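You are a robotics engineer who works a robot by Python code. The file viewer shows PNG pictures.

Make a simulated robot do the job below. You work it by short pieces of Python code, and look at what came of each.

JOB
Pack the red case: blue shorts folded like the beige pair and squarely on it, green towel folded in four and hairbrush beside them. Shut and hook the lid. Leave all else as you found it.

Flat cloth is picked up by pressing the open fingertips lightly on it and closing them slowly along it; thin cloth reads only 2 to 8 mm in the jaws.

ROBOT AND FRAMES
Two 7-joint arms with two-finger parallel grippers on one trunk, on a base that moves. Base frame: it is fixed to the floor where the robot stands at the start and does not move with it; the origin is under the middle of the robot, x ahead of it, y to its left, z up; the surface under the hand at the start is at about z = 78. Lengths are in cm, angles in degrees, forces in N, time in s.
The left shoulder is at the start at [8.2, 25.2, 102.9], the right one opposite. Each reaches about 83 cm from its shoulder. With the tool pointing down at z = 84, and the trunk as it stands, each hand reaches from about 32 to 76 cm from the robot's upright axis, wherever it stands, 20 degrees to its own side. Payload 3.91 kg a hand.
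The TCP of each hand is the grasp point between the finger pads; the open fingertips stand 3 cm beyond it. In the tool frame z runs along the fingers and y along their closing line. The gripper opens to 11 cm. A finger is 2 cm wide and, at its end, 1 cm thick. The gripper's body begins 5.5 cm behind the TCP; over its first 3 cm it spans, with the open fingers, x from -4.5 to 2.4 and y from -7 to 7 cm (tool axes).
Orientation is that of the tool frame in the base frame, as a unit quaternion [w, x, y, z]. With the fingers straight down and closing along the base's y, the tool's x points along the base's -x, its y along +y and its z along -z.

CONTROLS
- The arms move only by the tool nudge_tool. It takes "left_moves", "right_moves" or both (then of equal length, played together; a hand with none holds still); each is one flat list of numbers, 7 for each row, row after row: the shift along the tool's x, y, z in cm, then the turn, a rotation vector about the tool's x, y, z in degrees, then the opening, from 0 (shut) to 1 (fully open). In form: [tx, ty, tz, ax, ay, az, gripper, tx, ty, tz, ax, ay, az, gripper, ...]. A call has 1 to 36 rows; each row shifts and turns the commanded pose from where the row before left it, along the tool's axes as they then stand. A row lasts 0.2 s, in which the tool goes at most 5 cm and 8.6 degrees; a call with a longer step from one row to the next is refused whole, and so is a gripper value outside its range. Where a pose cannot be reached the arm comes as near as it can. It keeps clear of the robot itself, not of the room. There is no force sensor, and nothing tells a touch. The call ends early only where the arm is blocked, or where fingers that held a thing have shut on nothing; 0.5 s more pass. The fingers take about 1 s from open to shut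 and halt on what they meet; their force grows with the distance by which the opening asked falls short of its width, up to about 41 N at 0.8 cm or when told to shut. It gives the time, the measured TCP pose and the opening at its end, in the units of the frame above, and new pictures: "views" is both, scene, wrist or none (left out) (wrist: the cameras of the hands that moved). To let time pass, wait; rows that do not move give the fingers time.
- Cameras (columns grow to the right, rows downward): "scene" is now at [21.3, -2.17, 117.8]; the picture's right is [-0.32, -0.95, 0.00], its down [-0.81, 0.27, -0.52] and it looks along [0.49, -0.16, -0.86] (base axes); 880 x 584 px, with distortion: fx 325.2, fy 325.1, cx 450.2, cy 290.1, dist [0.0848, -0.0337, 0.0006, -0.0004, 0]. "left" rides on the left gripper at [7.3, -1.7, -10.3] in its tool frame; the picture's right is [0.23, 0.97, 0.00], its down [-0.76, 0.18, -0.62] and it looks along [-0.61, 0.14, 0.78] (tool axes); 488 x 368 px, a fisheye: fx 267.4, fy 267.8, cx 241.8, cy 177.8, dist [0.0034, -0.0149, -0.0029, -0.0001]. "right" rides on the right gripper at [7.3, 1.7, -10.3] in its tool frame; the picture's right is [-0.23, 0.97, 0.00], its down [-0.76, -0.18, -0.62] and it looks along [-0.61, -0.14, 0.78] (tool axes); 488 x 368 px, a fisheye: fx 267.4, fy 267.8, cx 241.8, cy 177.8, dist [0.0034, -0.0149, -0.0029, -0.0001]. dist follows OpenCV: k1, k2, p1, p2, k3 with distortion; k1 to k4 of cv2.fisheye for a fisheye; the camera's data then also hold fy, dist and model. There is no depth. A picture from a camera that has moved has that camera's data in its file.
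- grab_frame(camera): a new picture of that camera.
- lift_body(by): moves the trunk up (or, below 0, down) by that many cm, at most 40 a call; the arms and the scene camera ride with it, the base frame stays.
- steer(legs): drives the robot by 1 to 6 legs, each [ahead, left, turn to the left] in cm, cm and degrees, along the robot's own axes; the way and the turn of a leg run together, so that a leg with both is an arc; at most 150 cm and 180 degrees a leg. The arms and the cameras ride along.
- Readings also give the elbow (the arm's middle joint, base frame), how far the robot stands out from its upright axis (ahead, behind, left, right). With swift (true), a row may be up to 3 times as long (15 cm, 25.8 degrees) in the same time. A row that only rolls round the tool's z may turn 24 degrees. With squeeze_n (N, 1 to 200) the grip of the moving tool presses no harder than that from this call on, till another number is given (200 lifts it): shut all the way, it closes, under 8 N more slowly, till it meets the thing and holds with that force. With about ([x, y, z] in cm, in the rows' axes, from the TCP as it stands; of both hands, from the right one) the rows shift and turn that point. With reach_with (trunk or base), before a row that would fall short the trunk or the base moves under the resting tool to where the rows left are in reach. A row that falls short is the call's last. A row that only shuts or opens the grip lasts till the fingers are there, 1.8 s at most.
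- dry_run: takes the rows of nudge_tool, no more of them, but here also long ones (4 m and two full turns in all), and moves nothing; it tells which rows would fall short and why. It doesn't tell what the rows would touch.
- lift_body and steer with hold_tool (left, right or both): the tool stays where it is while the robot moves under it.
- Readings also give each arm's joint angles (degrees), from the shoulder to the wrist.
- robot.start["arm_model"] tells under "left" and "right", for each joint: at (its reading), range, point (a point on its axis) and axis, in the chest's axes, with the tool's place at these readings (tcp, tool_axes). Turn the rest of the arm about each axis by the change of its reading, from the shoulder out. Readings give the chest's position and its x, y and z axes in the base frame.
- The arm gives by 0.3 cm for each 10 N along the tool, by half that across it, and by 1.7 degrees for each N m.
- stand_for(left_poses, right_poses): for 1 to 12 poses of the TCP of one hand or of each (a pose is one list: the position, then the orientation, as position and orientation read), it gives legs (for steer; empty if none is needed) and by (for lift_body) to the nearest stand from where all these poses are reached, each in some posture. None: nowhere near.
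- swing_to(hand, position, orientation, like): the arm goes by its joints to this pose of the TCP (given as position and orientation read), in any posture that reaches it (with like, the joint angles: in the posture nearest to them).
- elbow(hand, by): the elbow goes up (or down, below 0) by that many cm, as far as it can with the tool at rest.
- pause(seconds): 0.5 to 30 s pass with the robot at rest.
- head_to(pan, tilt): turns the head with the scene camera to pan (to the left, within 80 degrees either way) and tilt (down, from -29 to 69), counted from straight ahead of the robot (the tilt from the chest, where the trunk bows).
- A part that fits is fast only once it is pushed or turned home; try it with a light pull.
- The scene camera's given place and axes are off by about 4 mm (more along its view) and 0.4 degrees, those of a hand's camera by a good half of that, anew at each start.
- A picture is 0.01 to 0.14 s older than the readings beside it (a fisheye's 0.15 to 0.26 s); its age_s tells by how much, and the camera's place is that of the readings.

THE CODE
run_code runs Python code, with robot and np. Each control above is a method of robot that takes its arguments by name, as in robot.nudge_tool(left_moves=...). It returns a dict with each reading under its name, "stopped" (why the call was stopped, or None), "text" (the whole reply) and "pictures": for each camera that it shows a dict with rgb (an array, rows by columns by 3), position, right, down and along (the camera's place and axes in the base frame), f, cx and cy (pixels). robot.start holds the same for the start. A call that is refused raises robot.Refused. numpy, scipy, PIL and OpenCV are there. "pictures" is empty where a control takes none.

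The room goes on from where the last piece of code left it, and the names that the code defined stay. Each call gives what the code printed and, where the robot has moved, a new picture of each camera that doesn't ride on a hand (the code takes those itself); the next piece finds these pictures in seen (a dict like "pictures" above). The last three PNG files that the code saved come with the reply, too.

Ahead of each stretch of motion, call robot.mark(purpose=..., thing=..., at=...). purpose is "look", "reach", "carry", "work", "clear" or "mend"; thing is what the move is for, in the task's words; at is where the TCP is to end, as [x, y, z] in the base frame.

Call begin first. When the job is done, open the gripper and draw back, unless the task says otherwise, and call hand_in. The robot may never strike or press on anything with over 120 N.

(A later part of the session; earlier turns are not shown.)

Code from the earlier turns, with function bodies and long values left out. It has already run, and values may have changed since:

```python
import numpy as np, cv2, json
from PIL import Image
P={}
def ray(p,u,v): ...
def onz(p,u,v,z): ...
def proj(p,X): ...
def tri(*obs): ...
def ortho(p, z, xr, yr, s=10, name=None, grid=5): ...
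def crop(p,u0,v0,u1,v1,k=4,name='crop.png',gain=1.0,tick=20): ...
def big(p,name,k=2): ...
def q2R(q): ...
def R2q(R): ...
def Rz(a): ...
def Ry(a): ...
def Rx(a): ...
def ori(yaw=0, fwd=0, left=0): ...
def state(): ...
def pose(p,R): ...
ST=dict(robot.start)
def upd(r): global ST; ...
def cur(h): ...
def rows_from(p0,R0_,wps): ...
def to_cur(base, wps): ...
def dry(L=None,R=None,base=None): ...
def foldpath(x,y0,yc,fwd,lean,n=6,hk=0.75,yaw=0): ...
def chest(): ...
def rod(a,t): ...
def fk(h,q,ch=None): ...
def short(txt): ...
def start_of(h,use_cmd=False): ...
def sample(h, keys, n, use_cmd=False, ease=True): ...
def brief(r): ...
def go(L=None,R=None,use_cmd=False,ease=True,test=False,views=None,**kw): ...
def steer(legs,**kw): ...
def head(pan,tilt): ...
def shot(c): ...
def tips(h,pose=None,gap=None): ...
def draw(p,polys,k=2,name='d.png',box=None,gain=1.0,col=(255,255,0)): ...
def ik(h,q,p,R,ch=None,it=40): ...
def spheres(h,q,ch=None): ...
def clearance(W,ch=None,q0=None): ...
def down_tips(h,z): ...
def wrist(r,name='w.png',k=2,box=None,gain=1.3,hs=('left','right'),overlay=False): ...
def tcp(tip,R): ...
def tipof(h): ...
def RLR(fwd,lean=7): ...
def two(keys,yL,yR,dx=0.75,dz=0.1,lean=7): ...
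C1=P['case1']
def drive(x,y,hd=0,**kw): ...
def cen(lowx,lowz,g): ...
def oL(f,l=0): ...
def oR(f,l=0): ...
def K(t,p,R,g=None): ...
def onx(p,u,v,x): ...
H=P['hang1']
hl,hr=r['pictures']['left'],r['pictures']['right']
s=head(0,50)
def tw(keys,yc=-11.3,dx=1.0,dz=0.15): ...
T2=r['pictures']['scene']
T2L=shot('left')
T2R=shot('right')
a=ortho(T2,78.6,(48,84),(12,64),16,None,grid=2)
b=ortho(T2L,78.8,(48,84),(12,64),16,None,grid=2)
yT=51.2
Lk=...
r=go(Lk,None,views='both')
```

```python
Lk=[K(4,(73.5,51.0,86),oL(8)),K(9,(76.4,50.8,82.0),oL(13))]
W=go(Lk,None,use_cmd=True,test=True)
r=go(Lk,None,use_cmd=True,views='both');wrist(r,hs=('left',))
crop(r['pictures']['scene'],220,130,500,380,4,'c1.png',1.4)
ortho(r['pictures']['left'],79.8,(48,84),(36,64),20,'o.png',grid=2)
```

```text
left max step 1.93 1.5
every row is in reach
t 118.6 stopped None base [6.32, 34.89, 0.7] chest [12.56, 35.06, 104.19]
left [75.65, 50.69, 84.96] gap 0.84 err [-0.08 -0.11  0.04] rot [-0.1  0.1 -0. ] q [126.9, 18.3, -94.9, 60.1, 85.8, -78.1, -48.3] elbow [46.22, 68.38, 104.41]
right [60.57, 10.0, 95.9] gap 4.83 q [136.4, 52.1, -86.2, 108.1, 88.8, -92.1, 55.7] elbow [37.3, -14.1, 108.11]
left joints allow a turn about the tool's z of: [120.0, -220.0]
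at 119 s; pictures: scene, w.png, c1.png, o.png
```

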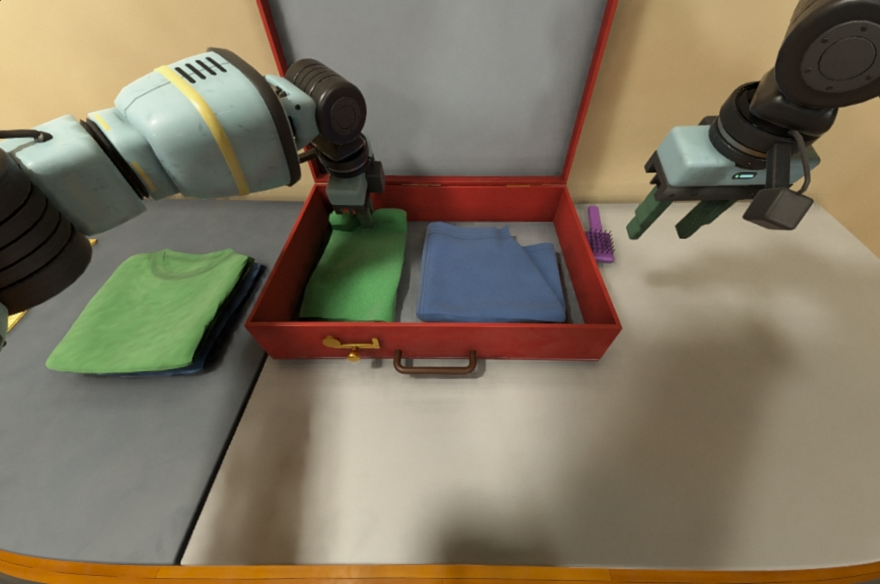

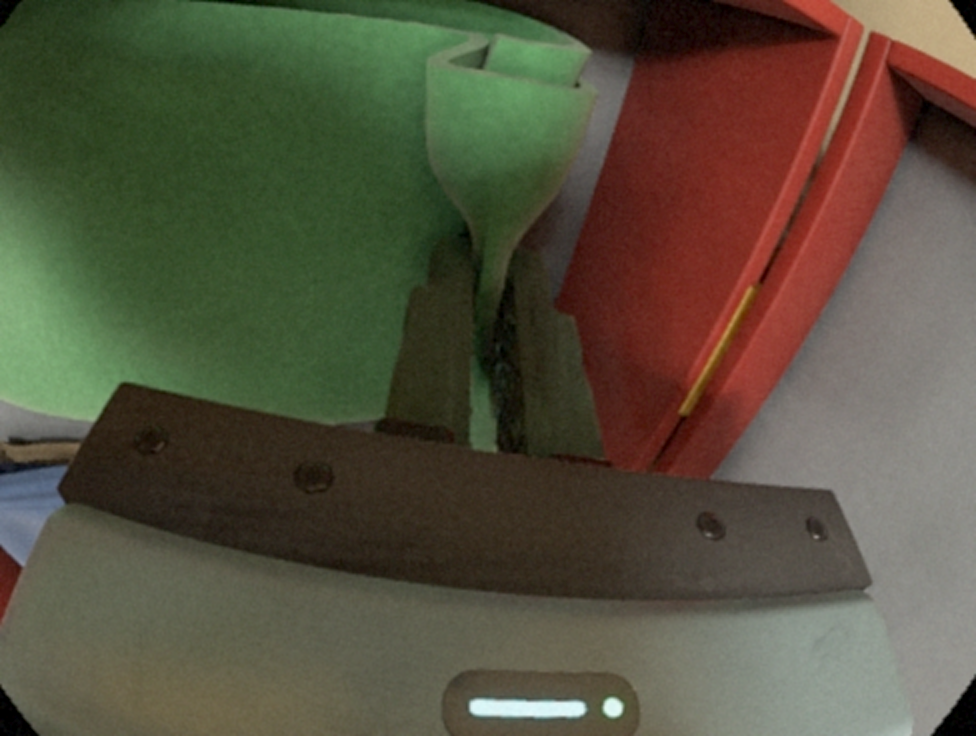

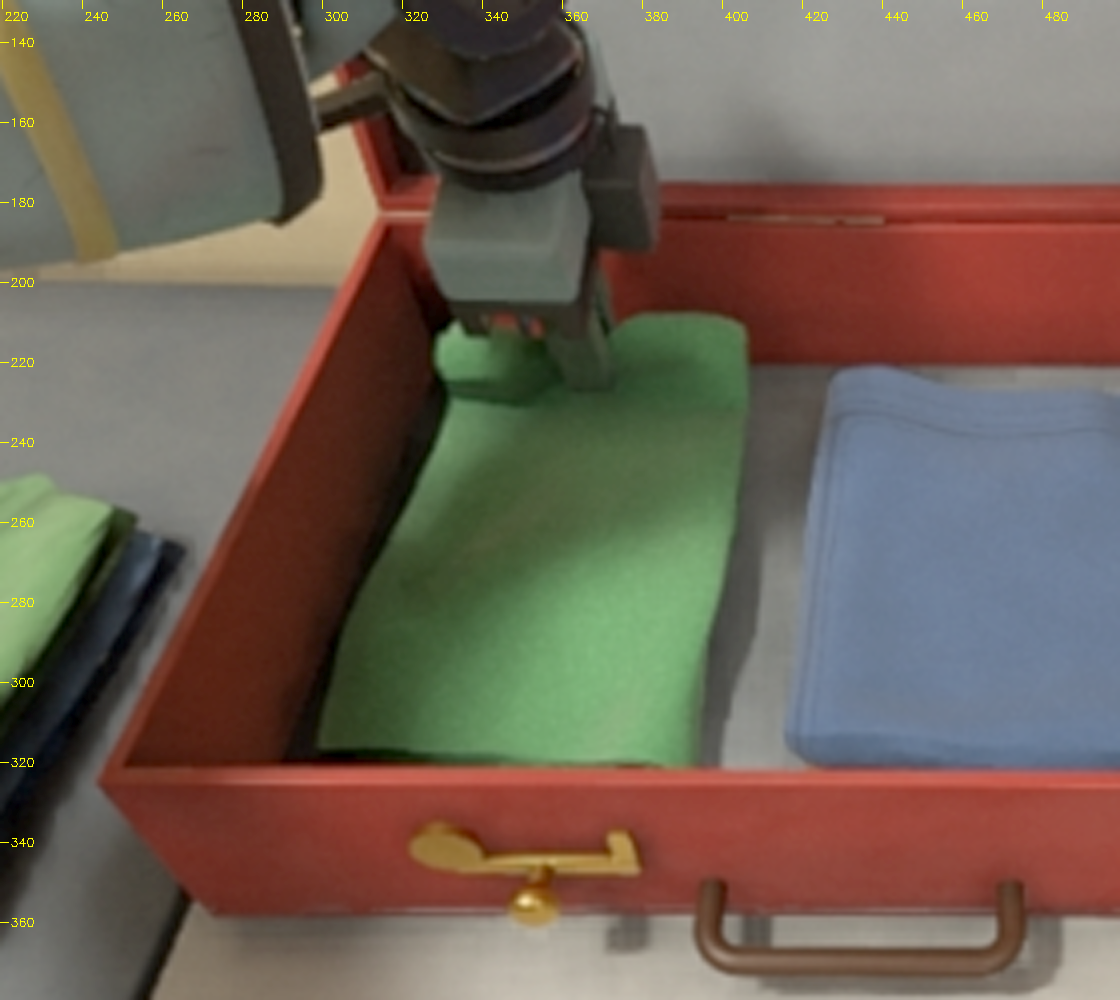

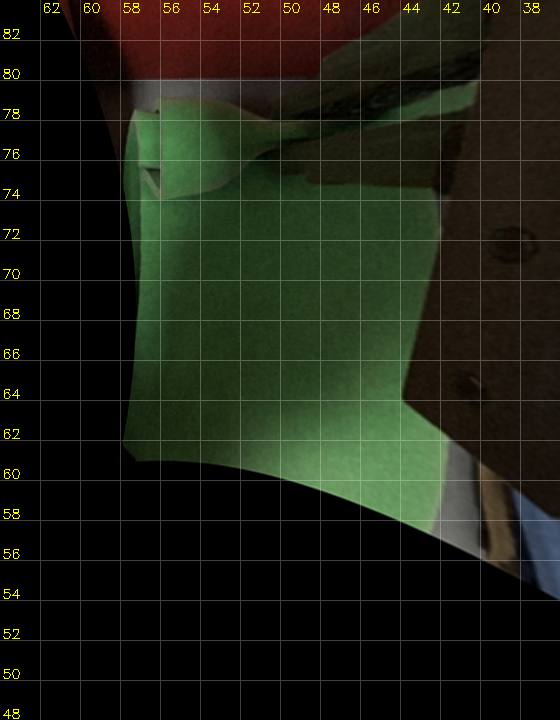

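```python
sc=r['pictures']['scene']
print(onz(sc,300,316,79.8),onz(sc,385,321,79.8))
print('brush in right cam',onz(T2R,242,186,79.2),onz(T2R,241,155,79.2),onz(T2R,239.5,107,79.2),onz(T2R,222,112,79.2),onz(T2R,257,110,79.2))
print('earlier',onz(P['t1']['right'],0,0,79))
ortho(T2R,79.2,(66,90),(0,20),30,'o2.png',grid=2)
robot.mark(purpose='clear',thing='green towel',at=[62,62,102])
Lk=[K(2,(77.1,50.8,81.8),oL(16)),K(3,(77.1,50.8,81.9),oL(16),0.22),K(8,(77.0,50.8,88),oL(17),0.25),K(16,(66,61,100),oL(25),0.3)]
RB=ori(-8,28,0)
Rk=[(8,None,None,None),K(16,(74.5,8.3,87),RB,0.4)]
W=go(Lk,Rk,use_cmd=True,test=True)
r=go(Lk,Rk,use_cmd=True,views='both');wrist(r)
P['towel_in']=r['pictures']
crop(r['pictures']['scene'],220,160,640,380,3,'c1.png',1.4)
```

```text
[56.18506101 57.63118238 79.8       ] [55.43201946 45.24401469 79.8       ]
brush in right cam [85.9792688   5.77612897 79.2       ] [78.53950014  7.14226351 79.2       ] [70.18651606  8.68169035 79.2       ] [70.40601047  6.51957754 79.2       ] [71.12667881 10.60477023 79.2       ]
earlier [-18.54728349  19.83047852  79.        ]
left max step 3.41 1.5
right max step 2.59 1.99
every row is in reach
t 122.2 stopped None base [6.32, 34.89, 0.7] chest [12.51, 35.04, 104.41]
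left [64.69, 60.93, 102.78] gap 3.38 err [-0.04 -0.07  0.06] rot [ 0.1 -0.1 -0.1] q [145.3, 47.1, -90.1, 99.4, 87.2, -87.3, -38.8] elbow [36.5, 82.99, 112.3]
right [73.09, 8.34, 89.63] gap 4.52 err [-0.    0.04 -0.02] rot [-0.1 -0.1 -0.2] q [127.2, 45.5, -89.4, 89.6, 71.8, -73.5, 55.8] elbow [40.39, -11.3, 104.71]
left joints allow a turn about the tool's z of: [130.0, -210.0]
right joints allow a turn about the tool's z of: [120.0, -230.0]
at 122 s; pictures: scene, o2.png, w.png, c1.png
```

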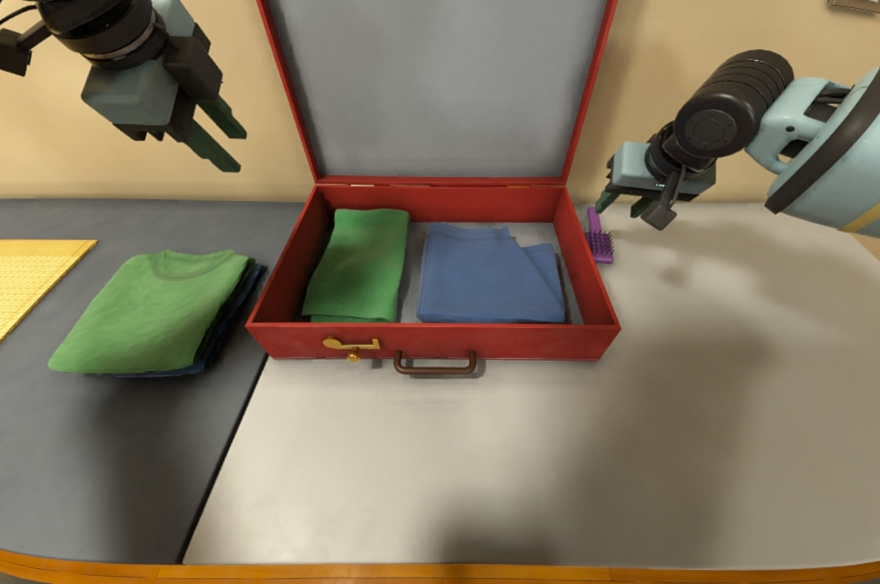

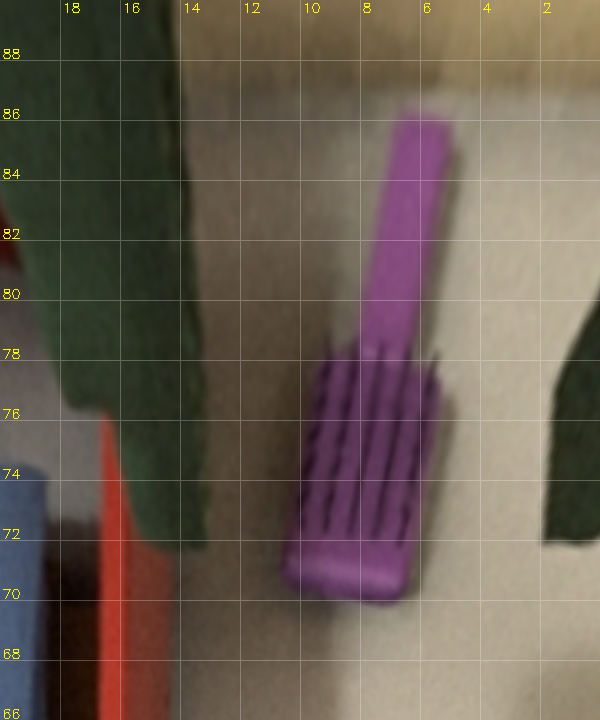

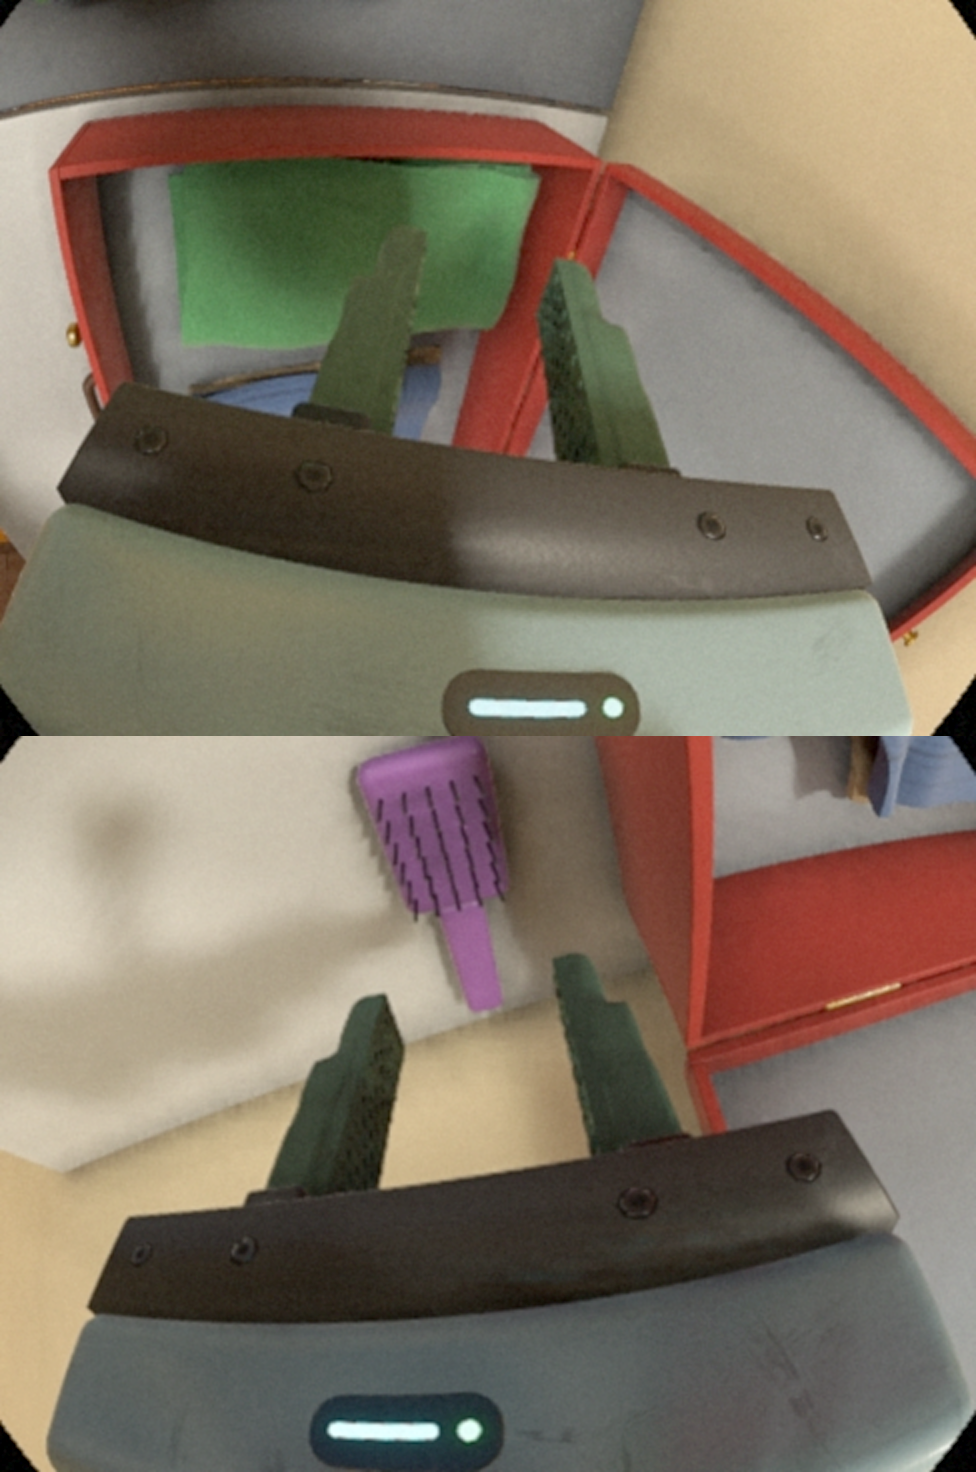

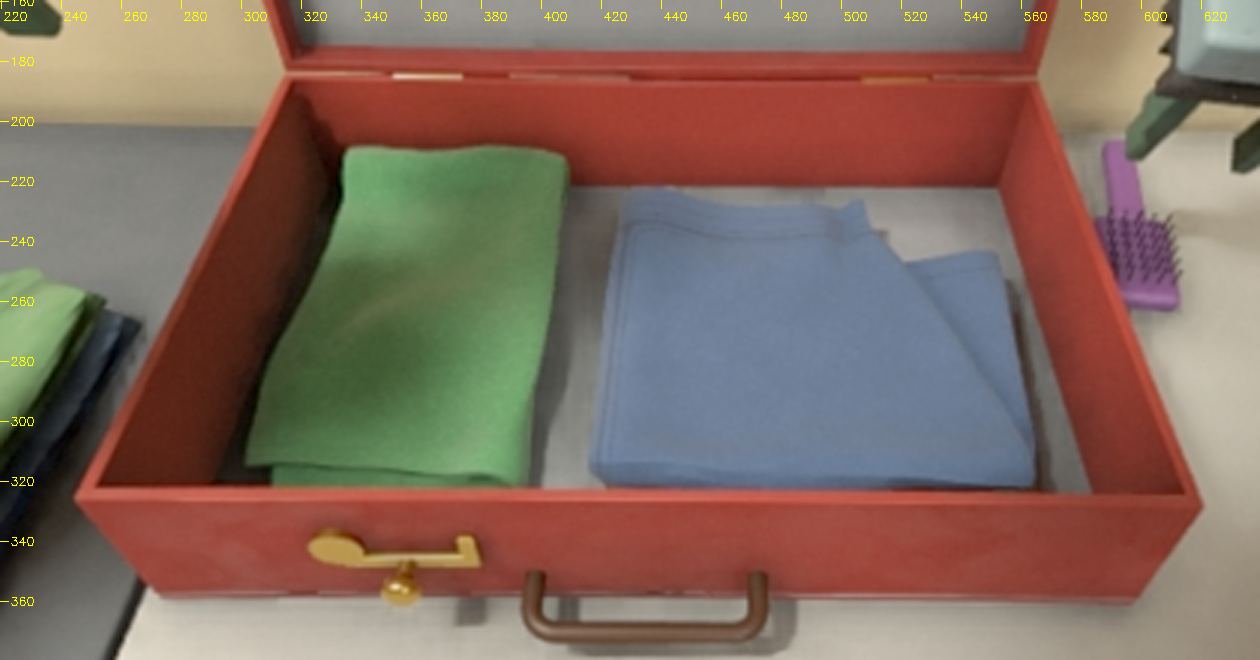

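```python
F=P['towel_in'];sc=F['scene'];lc=F['left'];rc=F['right']
print('fold R',tri((sc,408,213),(lc,247,164)),'fold L',tri((sc,336,210),(lc,270,87)))
print('end L',tri((sc,302,314),(lc,85,87)),'end R',tri((sc,394,321),(lc,91,173)))
print('case FL rim',tri((sc,245,324),(lc,25,86)))
crop(lc,10,50,310,220,5,'c1.png',1.4)
ortho(lc,79.3,(48,84),(36,64),22,'o.png',grid=2)
print('brush tip',tri((T2R,242,186),(rc,243,137)),'root',tri((T2R,241,154),(rc,231,86)))
ortho(rc,79.3,(66,90),(0,20),30,'o2.png',grid=2)
```

```text
fold R (array([79.57, 43.96, 81.61]), [0.49, 0.49]) fold L (array([79.65, 57.44, 81.76]), [0.36, 0.36])
end L (array([55.9 , 56.86, 80.99]), [0.11, 0.11]) end R (array([55.46, 43.81, 80.2 ]), [0.19, 0.19])
case FL rim (array([50.34, 59.78, 86.62]), [0.07, 0.07])
brush tip (array([83.85,  6.21, 80.87]), [0.15, 0.15]) root (array([80.38,  6.9 , 77.31]), [0.05, 0.05])
at 122 s; pictures: c1.png, o.png, o2.png
```

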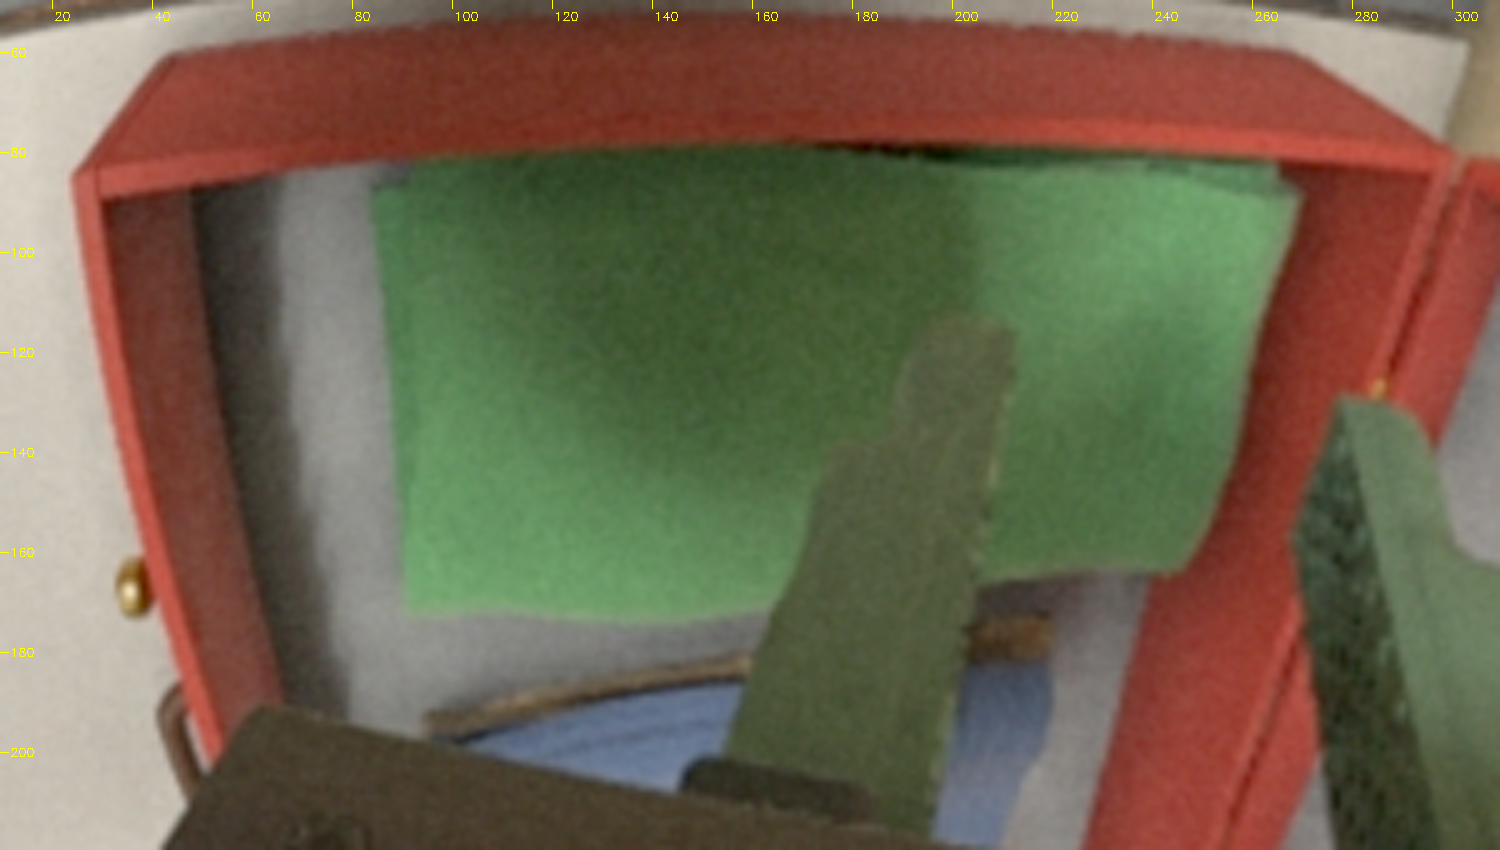

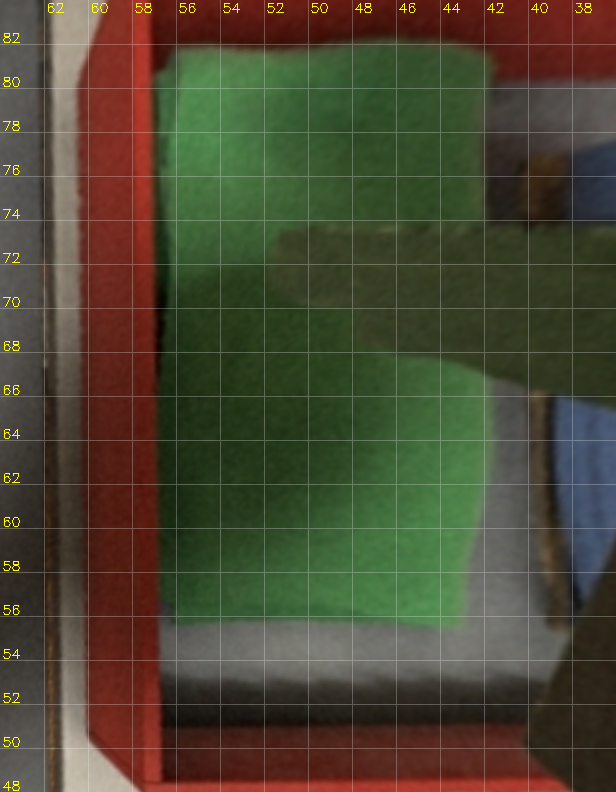

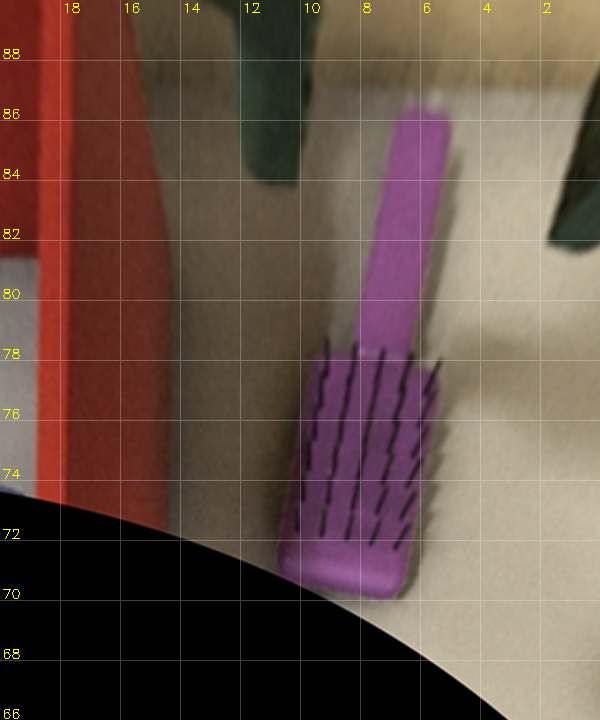

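```python
RB=Rz(-10.2)@ori(0,13,0)
tipB=np.array([80.6,6.95,79.0])
RP=Ry(13)@Rz(100.2)@RB
print(RP[:,2])
print(dry(None,[(tcp(tipB,RB),RB,.3),(tcp((72,8,92),RB),RB,.2),(tcp((57,40,93),RP),RP,.2),(tcp((55,51.3,90),RP),RP,.2),(tcp((54.5,51.3,79.3),RP),RP,.2)]))
robot.mark(purpose='reach',thing='hairbrush',at=[80,7,82])
r=go(None,[K(4,(79.6,7.1,83),RB,0.33),K(8,tipB,RB)],use_cmd=True,views='wrist');wrist(r,hs=('right',))
```

```text
[-0.21918557  0.22495105 -0.94939702]
every row is in reach
t 124.1 stopped None base [6.32, 34.89, 0.7] chest [12.52, 35.05, 104.41]
left [64.73, 60.94, 102.75] gap 3.38 err [-0.   -0.06  0.03] rot [ 0.1 -0.1 -0.1] q [145.3, 47.1, -90.1, 99.2, 87.3, -87.3, -38.8] elbow [36.5, 82.99, 112.3]
right [79.96, 7.05, 81.88] gap 3.8 err [ 0.02 -0.02 -0.04] rot [0.2 0.1 0.1] q [120.6, 25.0, -88.4, 45.9, 80.8, -77.1, 33.0] elbow [46.2, -0.9, 101.62]
right joints allow a turn about the tool's z of: [140.0, -200.0]
at 124 s; pictures: scene, w.png
```

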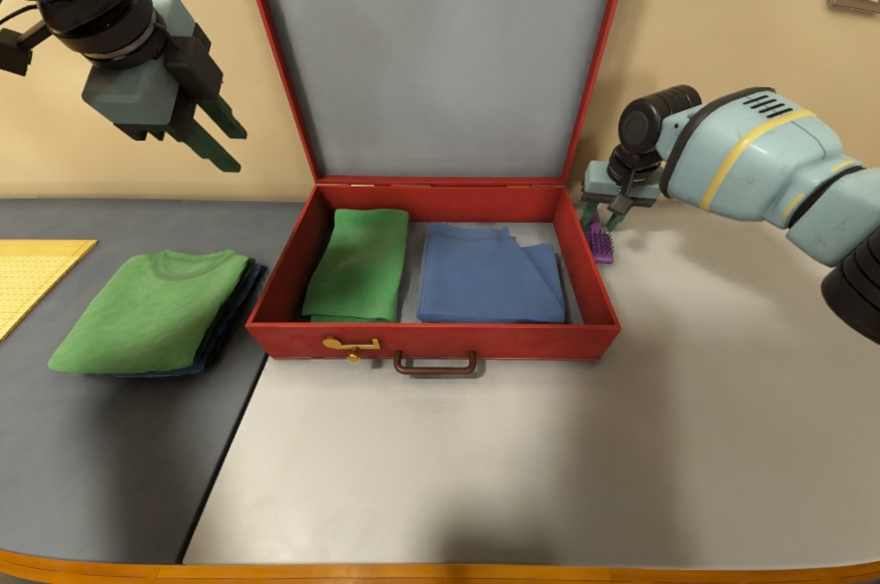

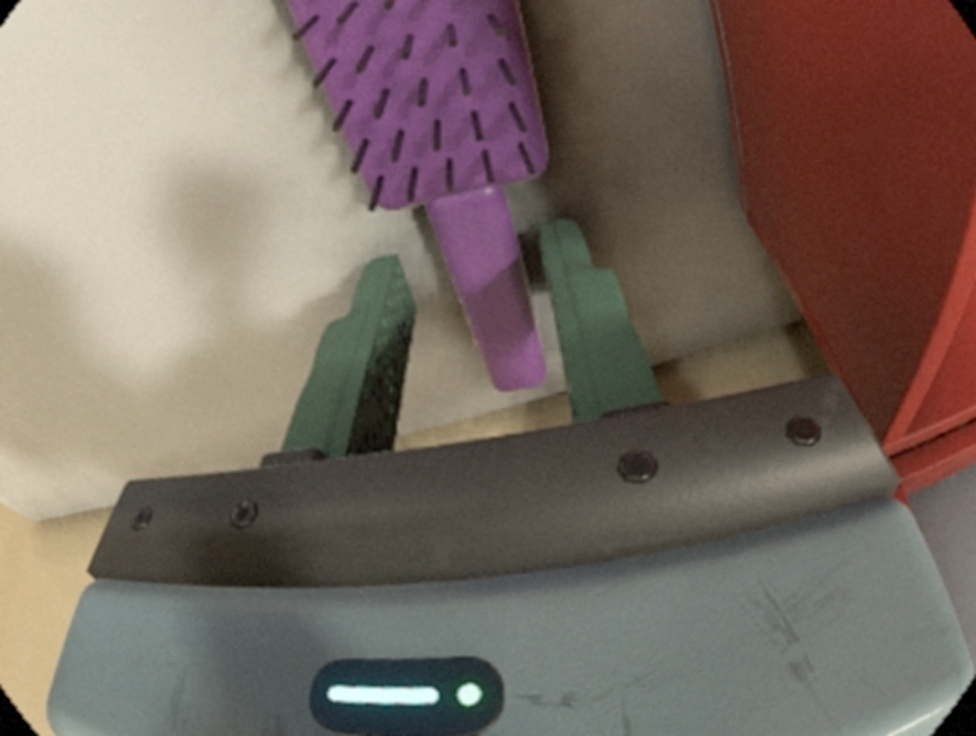

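```python
robot.mark(purpose='reach',thing='hairbrush',at=[80,7.3,81.8])
r=go(None,[K(1,tipB+[0,0.3,-0.15],RB,0.22),(2,None,None,0)],use_cmd=True,ease=False)
def Rmid(a,p): return Ry(p)@Rz(a)@RB
Rk=[K(5,(78,7.6,86),Rmid(3,0)),K(10,(69,15,92),Rmid(35,3)),K(16,(58.5,38,92),Rmid(78,9)),K(21,(55.8,51.0,87.5),RP)]
W=go(None,Rk,use_cmd=True,test=True);c=clearance(W);print(c[0])
if ST['right_finger_gap']>1 and c[0].min()>3:
    robot.mark(purpose='carry',thing='hairbrush',at=[55.2,50.6,82])
    r=go(None,Rk,use_cmd=True,views='both');wrist(r,hs=('right',))
```

```text
t 124.8 stopped None base [6.32, 34.89, 0.7] chest [12.5, 35.05, 104.41]
left [64.72, 60.94, 102.76] gap 3.38 err [-0.01 -0.06  0.04] rot [ 0.1 -0.1 -0.1] q [145.3, 47.1, -90.1, 99.2, 87.3, -87.3, -38.8] elbow [36.5, 82.99, 112.3]
right [79.96, 7.33, 81.81] gap 1.86 err [ 0.02 -0.04  0.04] rot [0.2 0.1 0.1] q [120.5, 24.7, -88.3, 45.9, 80.7, -77.1, 33.2] elbow [46.2, -0.79, 101.5]
right joints allow a turn about the tool's z of: [140.0, -200.0]
right max step 4.75 7.23
every row is in reach
[44.9 44.6 44.2 43.8 43.5 43.3 42.  39.9 37.8 35.8 33.3 30.  26.  22.
 18.3 15.4 12.7 10.2  8.1  5.9  5. ]
t 129.4 stopped None base [6.32, 34.89, 0.7] chest [12.54, 35.08, 104.33]
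left [64.73, 60.94, 102.75] gap 3.38 err [-0.   -0.06  0.03] rot [ 0.1 -0.1 -0.1] q [145.4, 47.0, -90.1, 99.2, 87.3, -87.4, -38.9] elbow [36.5, 82.99, 112.3]
right [56.49, 50.41, 90.27] gap 1.86 err [ 0.03  0.08 -0.08] rot [ 0.1  0.  -0.3] q [124.6, -9.4, -80.4, 58.6, 102.2, -90.4, -18.2] elbow [46.79, 18.79, 103.99]
right joints allow a turn about the tool's z of: [190.0, -150.0]
at 129 s; pictures: scene, w.png
```

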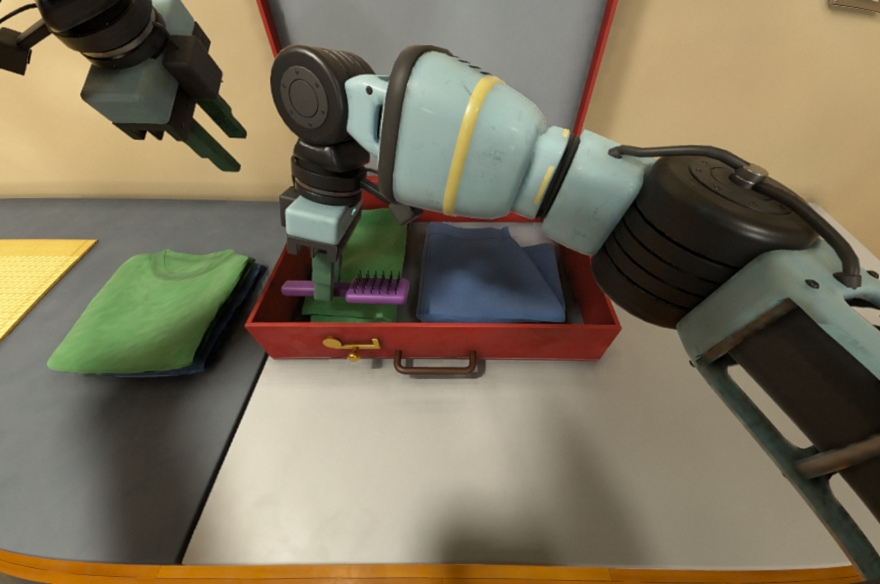

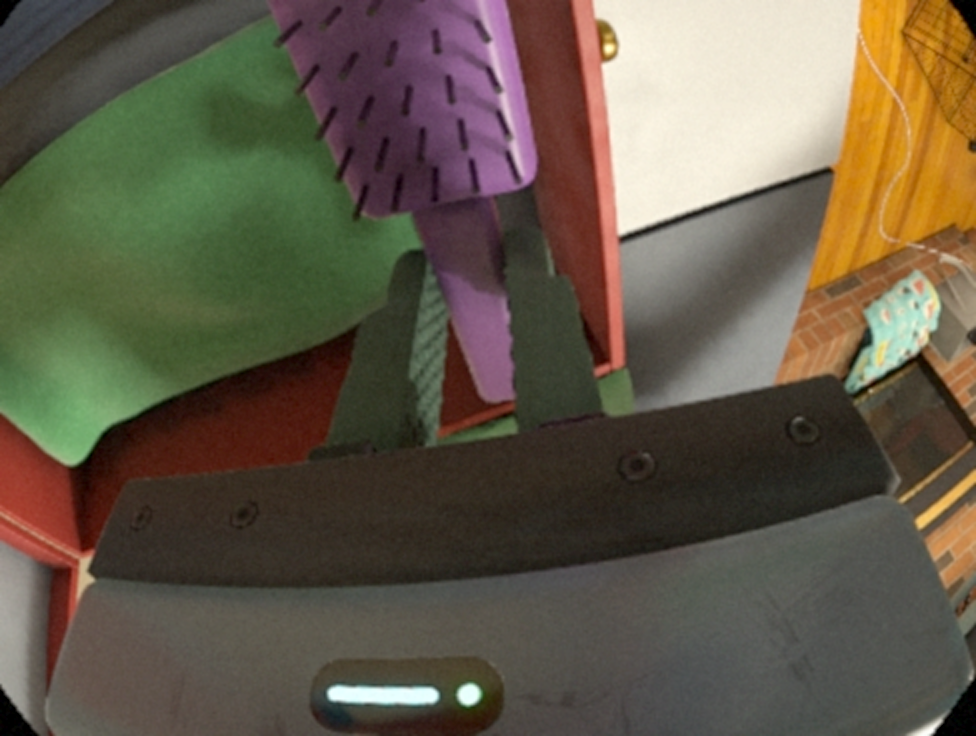

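```python
rc=r['pictures']['right'];sc=r['pictures']['scene']
for z in (86.2,86.6,87): print('rim inner',z,onz(rc,287,10,z).round(2),onz(rc,305,180,z).round(2),'outer',onz(rc,297,10,z).round(2))
for z in (78.7,79.1): print('floor edge',z,onz(rc,272,110,z).round(2),onz(rc,277,135,z).round(2))
print('FL rim',tri((rc,312,184),(sc,245,324)))
print('brush ends in scene',onz(sc,283,289,88.2),onz(sc,408,291,88.2),tipof('right'))
crop(rc,170,0,330,220,6,'c1.png',1.8)
```

```text
rim inner 86.2 [51.69 45.16 86.2 ] [51.79 59.37 86.2 ] outer [51.15 45.28 86.2 ]
rim inner 86.6 [51.85 45.03 86.6 ] [51.95 58.78 86.6 ] outer [51.32 45.14 86.6 ]
rim inner 87 [52.01 44.89 87.  ] [52.1 58.2 87. ] outer [51.5 45.  87. ]
floor edge 78.7 [51.68 57.14 78.7 ] [51.66 60.58 78.7 ]
floor edge 79.1 [51.78 56.81 79.1 ] [51.76 60.19 79.1 ]
FL rim (array([50.96, 60.58, 85.83]), [0.2, 0.2])
brush ends in scene [54.35618778 56.2350649  88.2       ] [54.27555209 40.98313122 88.2       ] [55.83489843 51.09459017 87.42356745]
at 129 s; pictures: c1.png
```

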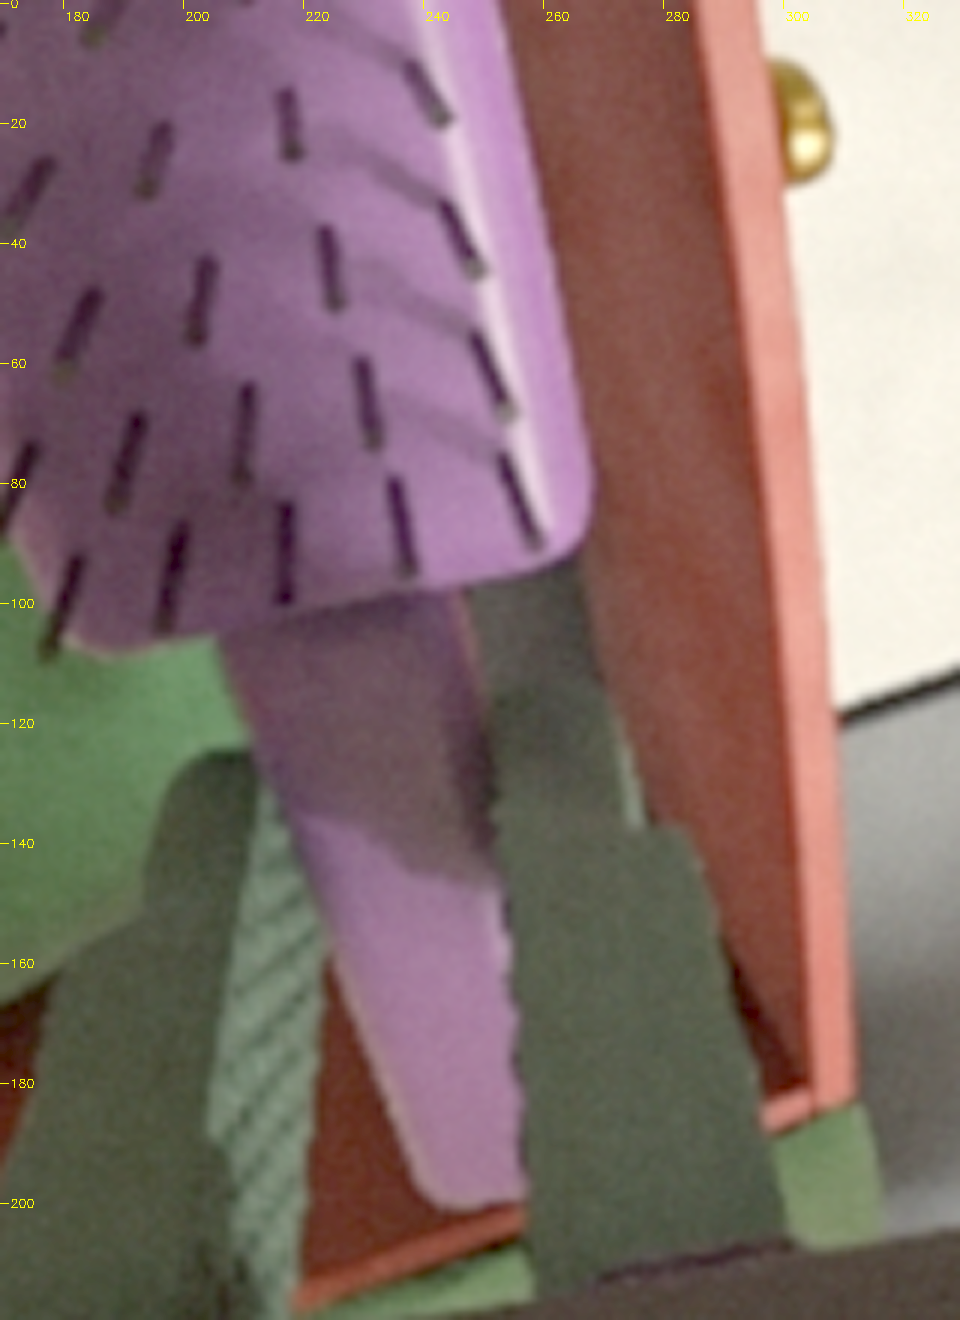

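```python
Rk=[K(4,(54.5,51.8,83.5),RP),K(9,(54.05,51.9,79.6),RP)]
r=go(None,Rk,use_cmd=True,views='both');wrist(r,hs=('right',),gain=1.6)
```

```text
t 131.5 stopped None base [6.32, 34.89, 0.7] chest [12.5, 35.05, 104.26]
left [64.68, 60.95, 102.78] gap 3.38 err [-0.05 -0.05  0.06] rot [ 0.1 -0.1 -0.1] q [145.5, 47.0, -90.0, 99.2, 87.4, -87.4, -38.9] elbow [36.5, 83.0, 112.21]
right [54.77, 51.24, 82.63] gap 1.86 err [0.06 0.01 0.18] rot [-0.6 -0.3  0.1] q [118.2, -9.4, -85.7, 62.2, 98.3, -83.9, -17.0] elbow [46.7, 18.79, 100.1]
right joints allow a turn about the tool's z of: [190.0, -150.0]
at 131 s; pictures: scene, w.png
```

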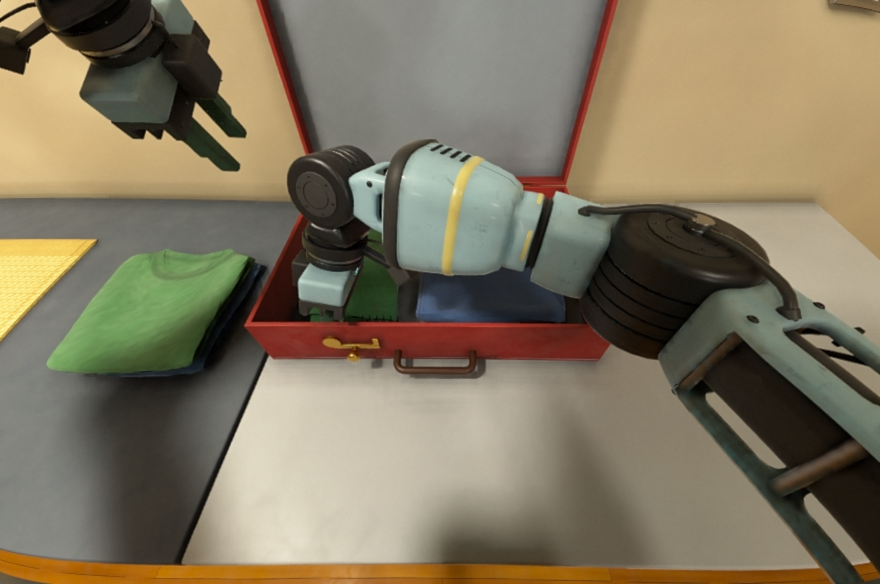

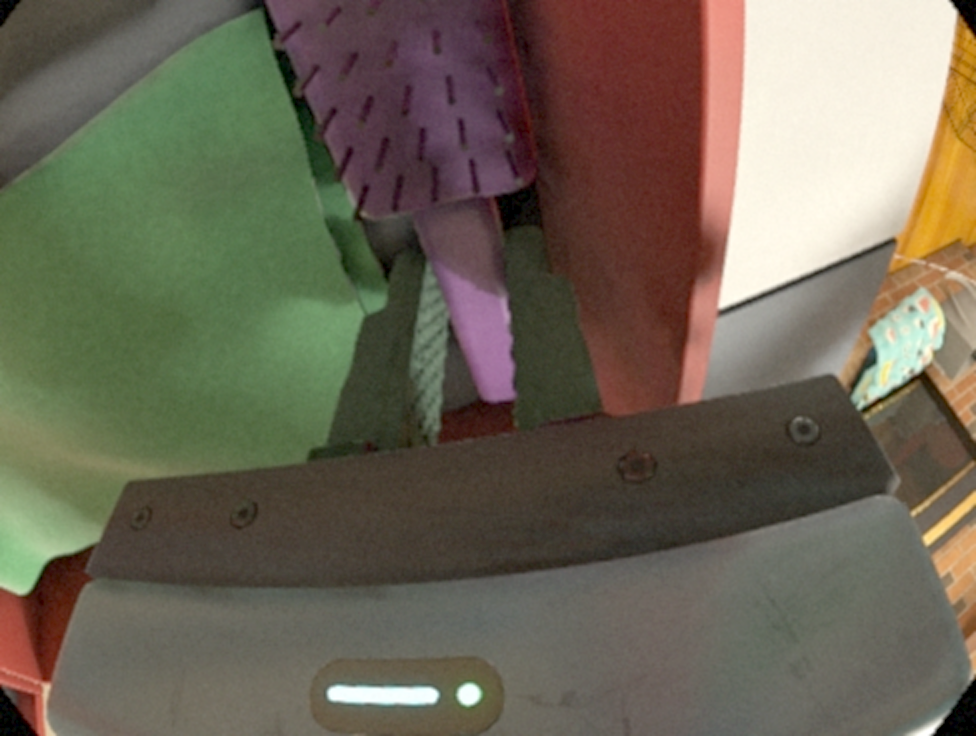

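```python
robot.mark(purpose='clear',thing='hairbrush',at=[50,8,98])
t0=np.array([54.1,51.9,79.7]);ax=RP[:,2]
Rk=[K(1,t0,RP,0.225),K(2,t0,RP,0.225),K(8,t0-9.5*ax,RP,0.25),K(14,(54,30,94),ori(50,0,5),0.3),K(20,(50,7,96),ori(5,5,0),0.4)]
W=go(None,Rk,use_cmd=True,test=True);c=clearance(W);print(c[0])
r=go(None,Rk,use_cmd=True,views='both')
P['packed']=r['pictures'];P['packedL']=shot('left')
crop(r['pictures']['scene'],220,160,640,380,3,'c1.png',1.4)
s=head(0,22);P['lid1']=s;big(s,'a.png',1.6)
crop(P['packedL'],10,50,310,220,4,'c2.png',1.4)
```

```text
right max step 5.1 7.55
every row is in reach
[ 5.9  5.9  5.7  5.4  5.2  5.3  5.6  6.1  7.3  9.1 11.7 14.8 18.2 21.4
 25.  29.6 34.3 38.5 41.5 42.5]
right max step 5.1 7.55
Traceback (most recent call last):
  File "code61", line 6, in <module>
    r=go(None,Rk,use_cmd=True,views='both')
  File "code10", line 47, in go
    r=upd(robot.nudge_tool(**args,**kw))
          ~~~~~~~~~~~~~~~~^^^^^^^^^^^^^
Refused: row 17 steps farther than a row can; nothing moved
at 131 s; pictures: scene
```

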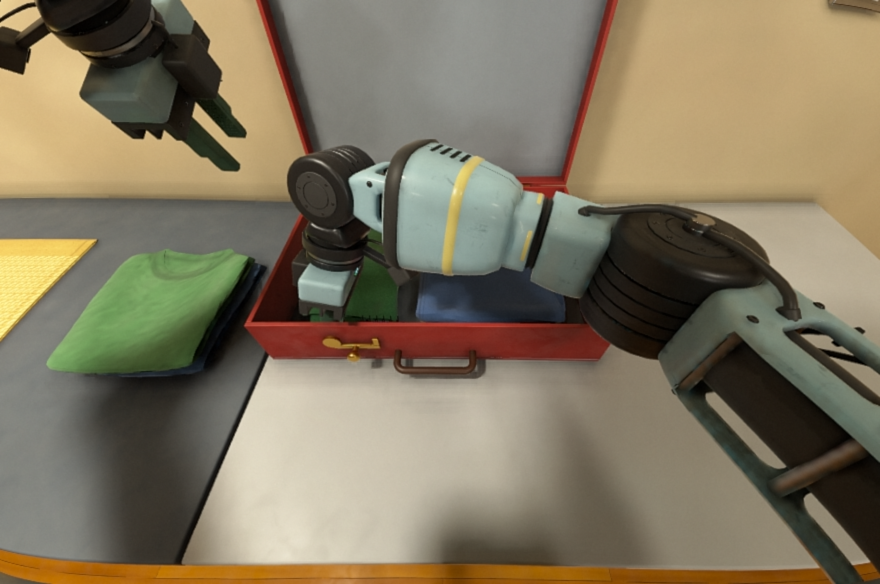

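```python
Rk=[K(1,t0,RP,0.225),K(2,t0,RP,0.225),K(8,t0-9.5*ax,RP,0.25),K(15,(54,30,94),ori(50,0,5),0.3),K(22,(50,7,96),ori(5,5,0),0.4)]
r=go(None,Rk,use_cmd=True,views='both')
P['packed']=r['pictures'];P['packedL']=shot('left')
crop(r['pictures']['scene'],220,160,640,380,3,'c1.png',1.4)
s=head(0,22);P['lid1']=s;big(s,'a.png',1.6)
crop(P['packedL'],10,50,310,220,4,'c2.png',1.4)
```

```text
t 136.4 stopped None base [6.32, 34.89, 0.7] chest [12.52, 35.05, 104.3]
left [64.72, 60.92, 102.81] gap 3.38 err [-0.01 -0.08  0.09] rot [ 0.1 -0.1 -0.2] q [145.4, 47.0, -90.1, 99.2, 87.3, -87.4, -38.9] elbow [36.49, 83.01, 112.29]
right [49.75, 7.02, 98.99] gap 4.37 err [0.01 0.02 0.  ] rot [-0.1 -0.2 -0.3] q [141.2, 62.3, -82.1, 121.3, 104.6, -102.9, 57.3] elbow [32.3, -17.9, 108.89]
right joints allow a turn about the tool's z of: [110.0, -230.0]
at 138 s; pictures: scene, c1.png, a.png, c2.png
```

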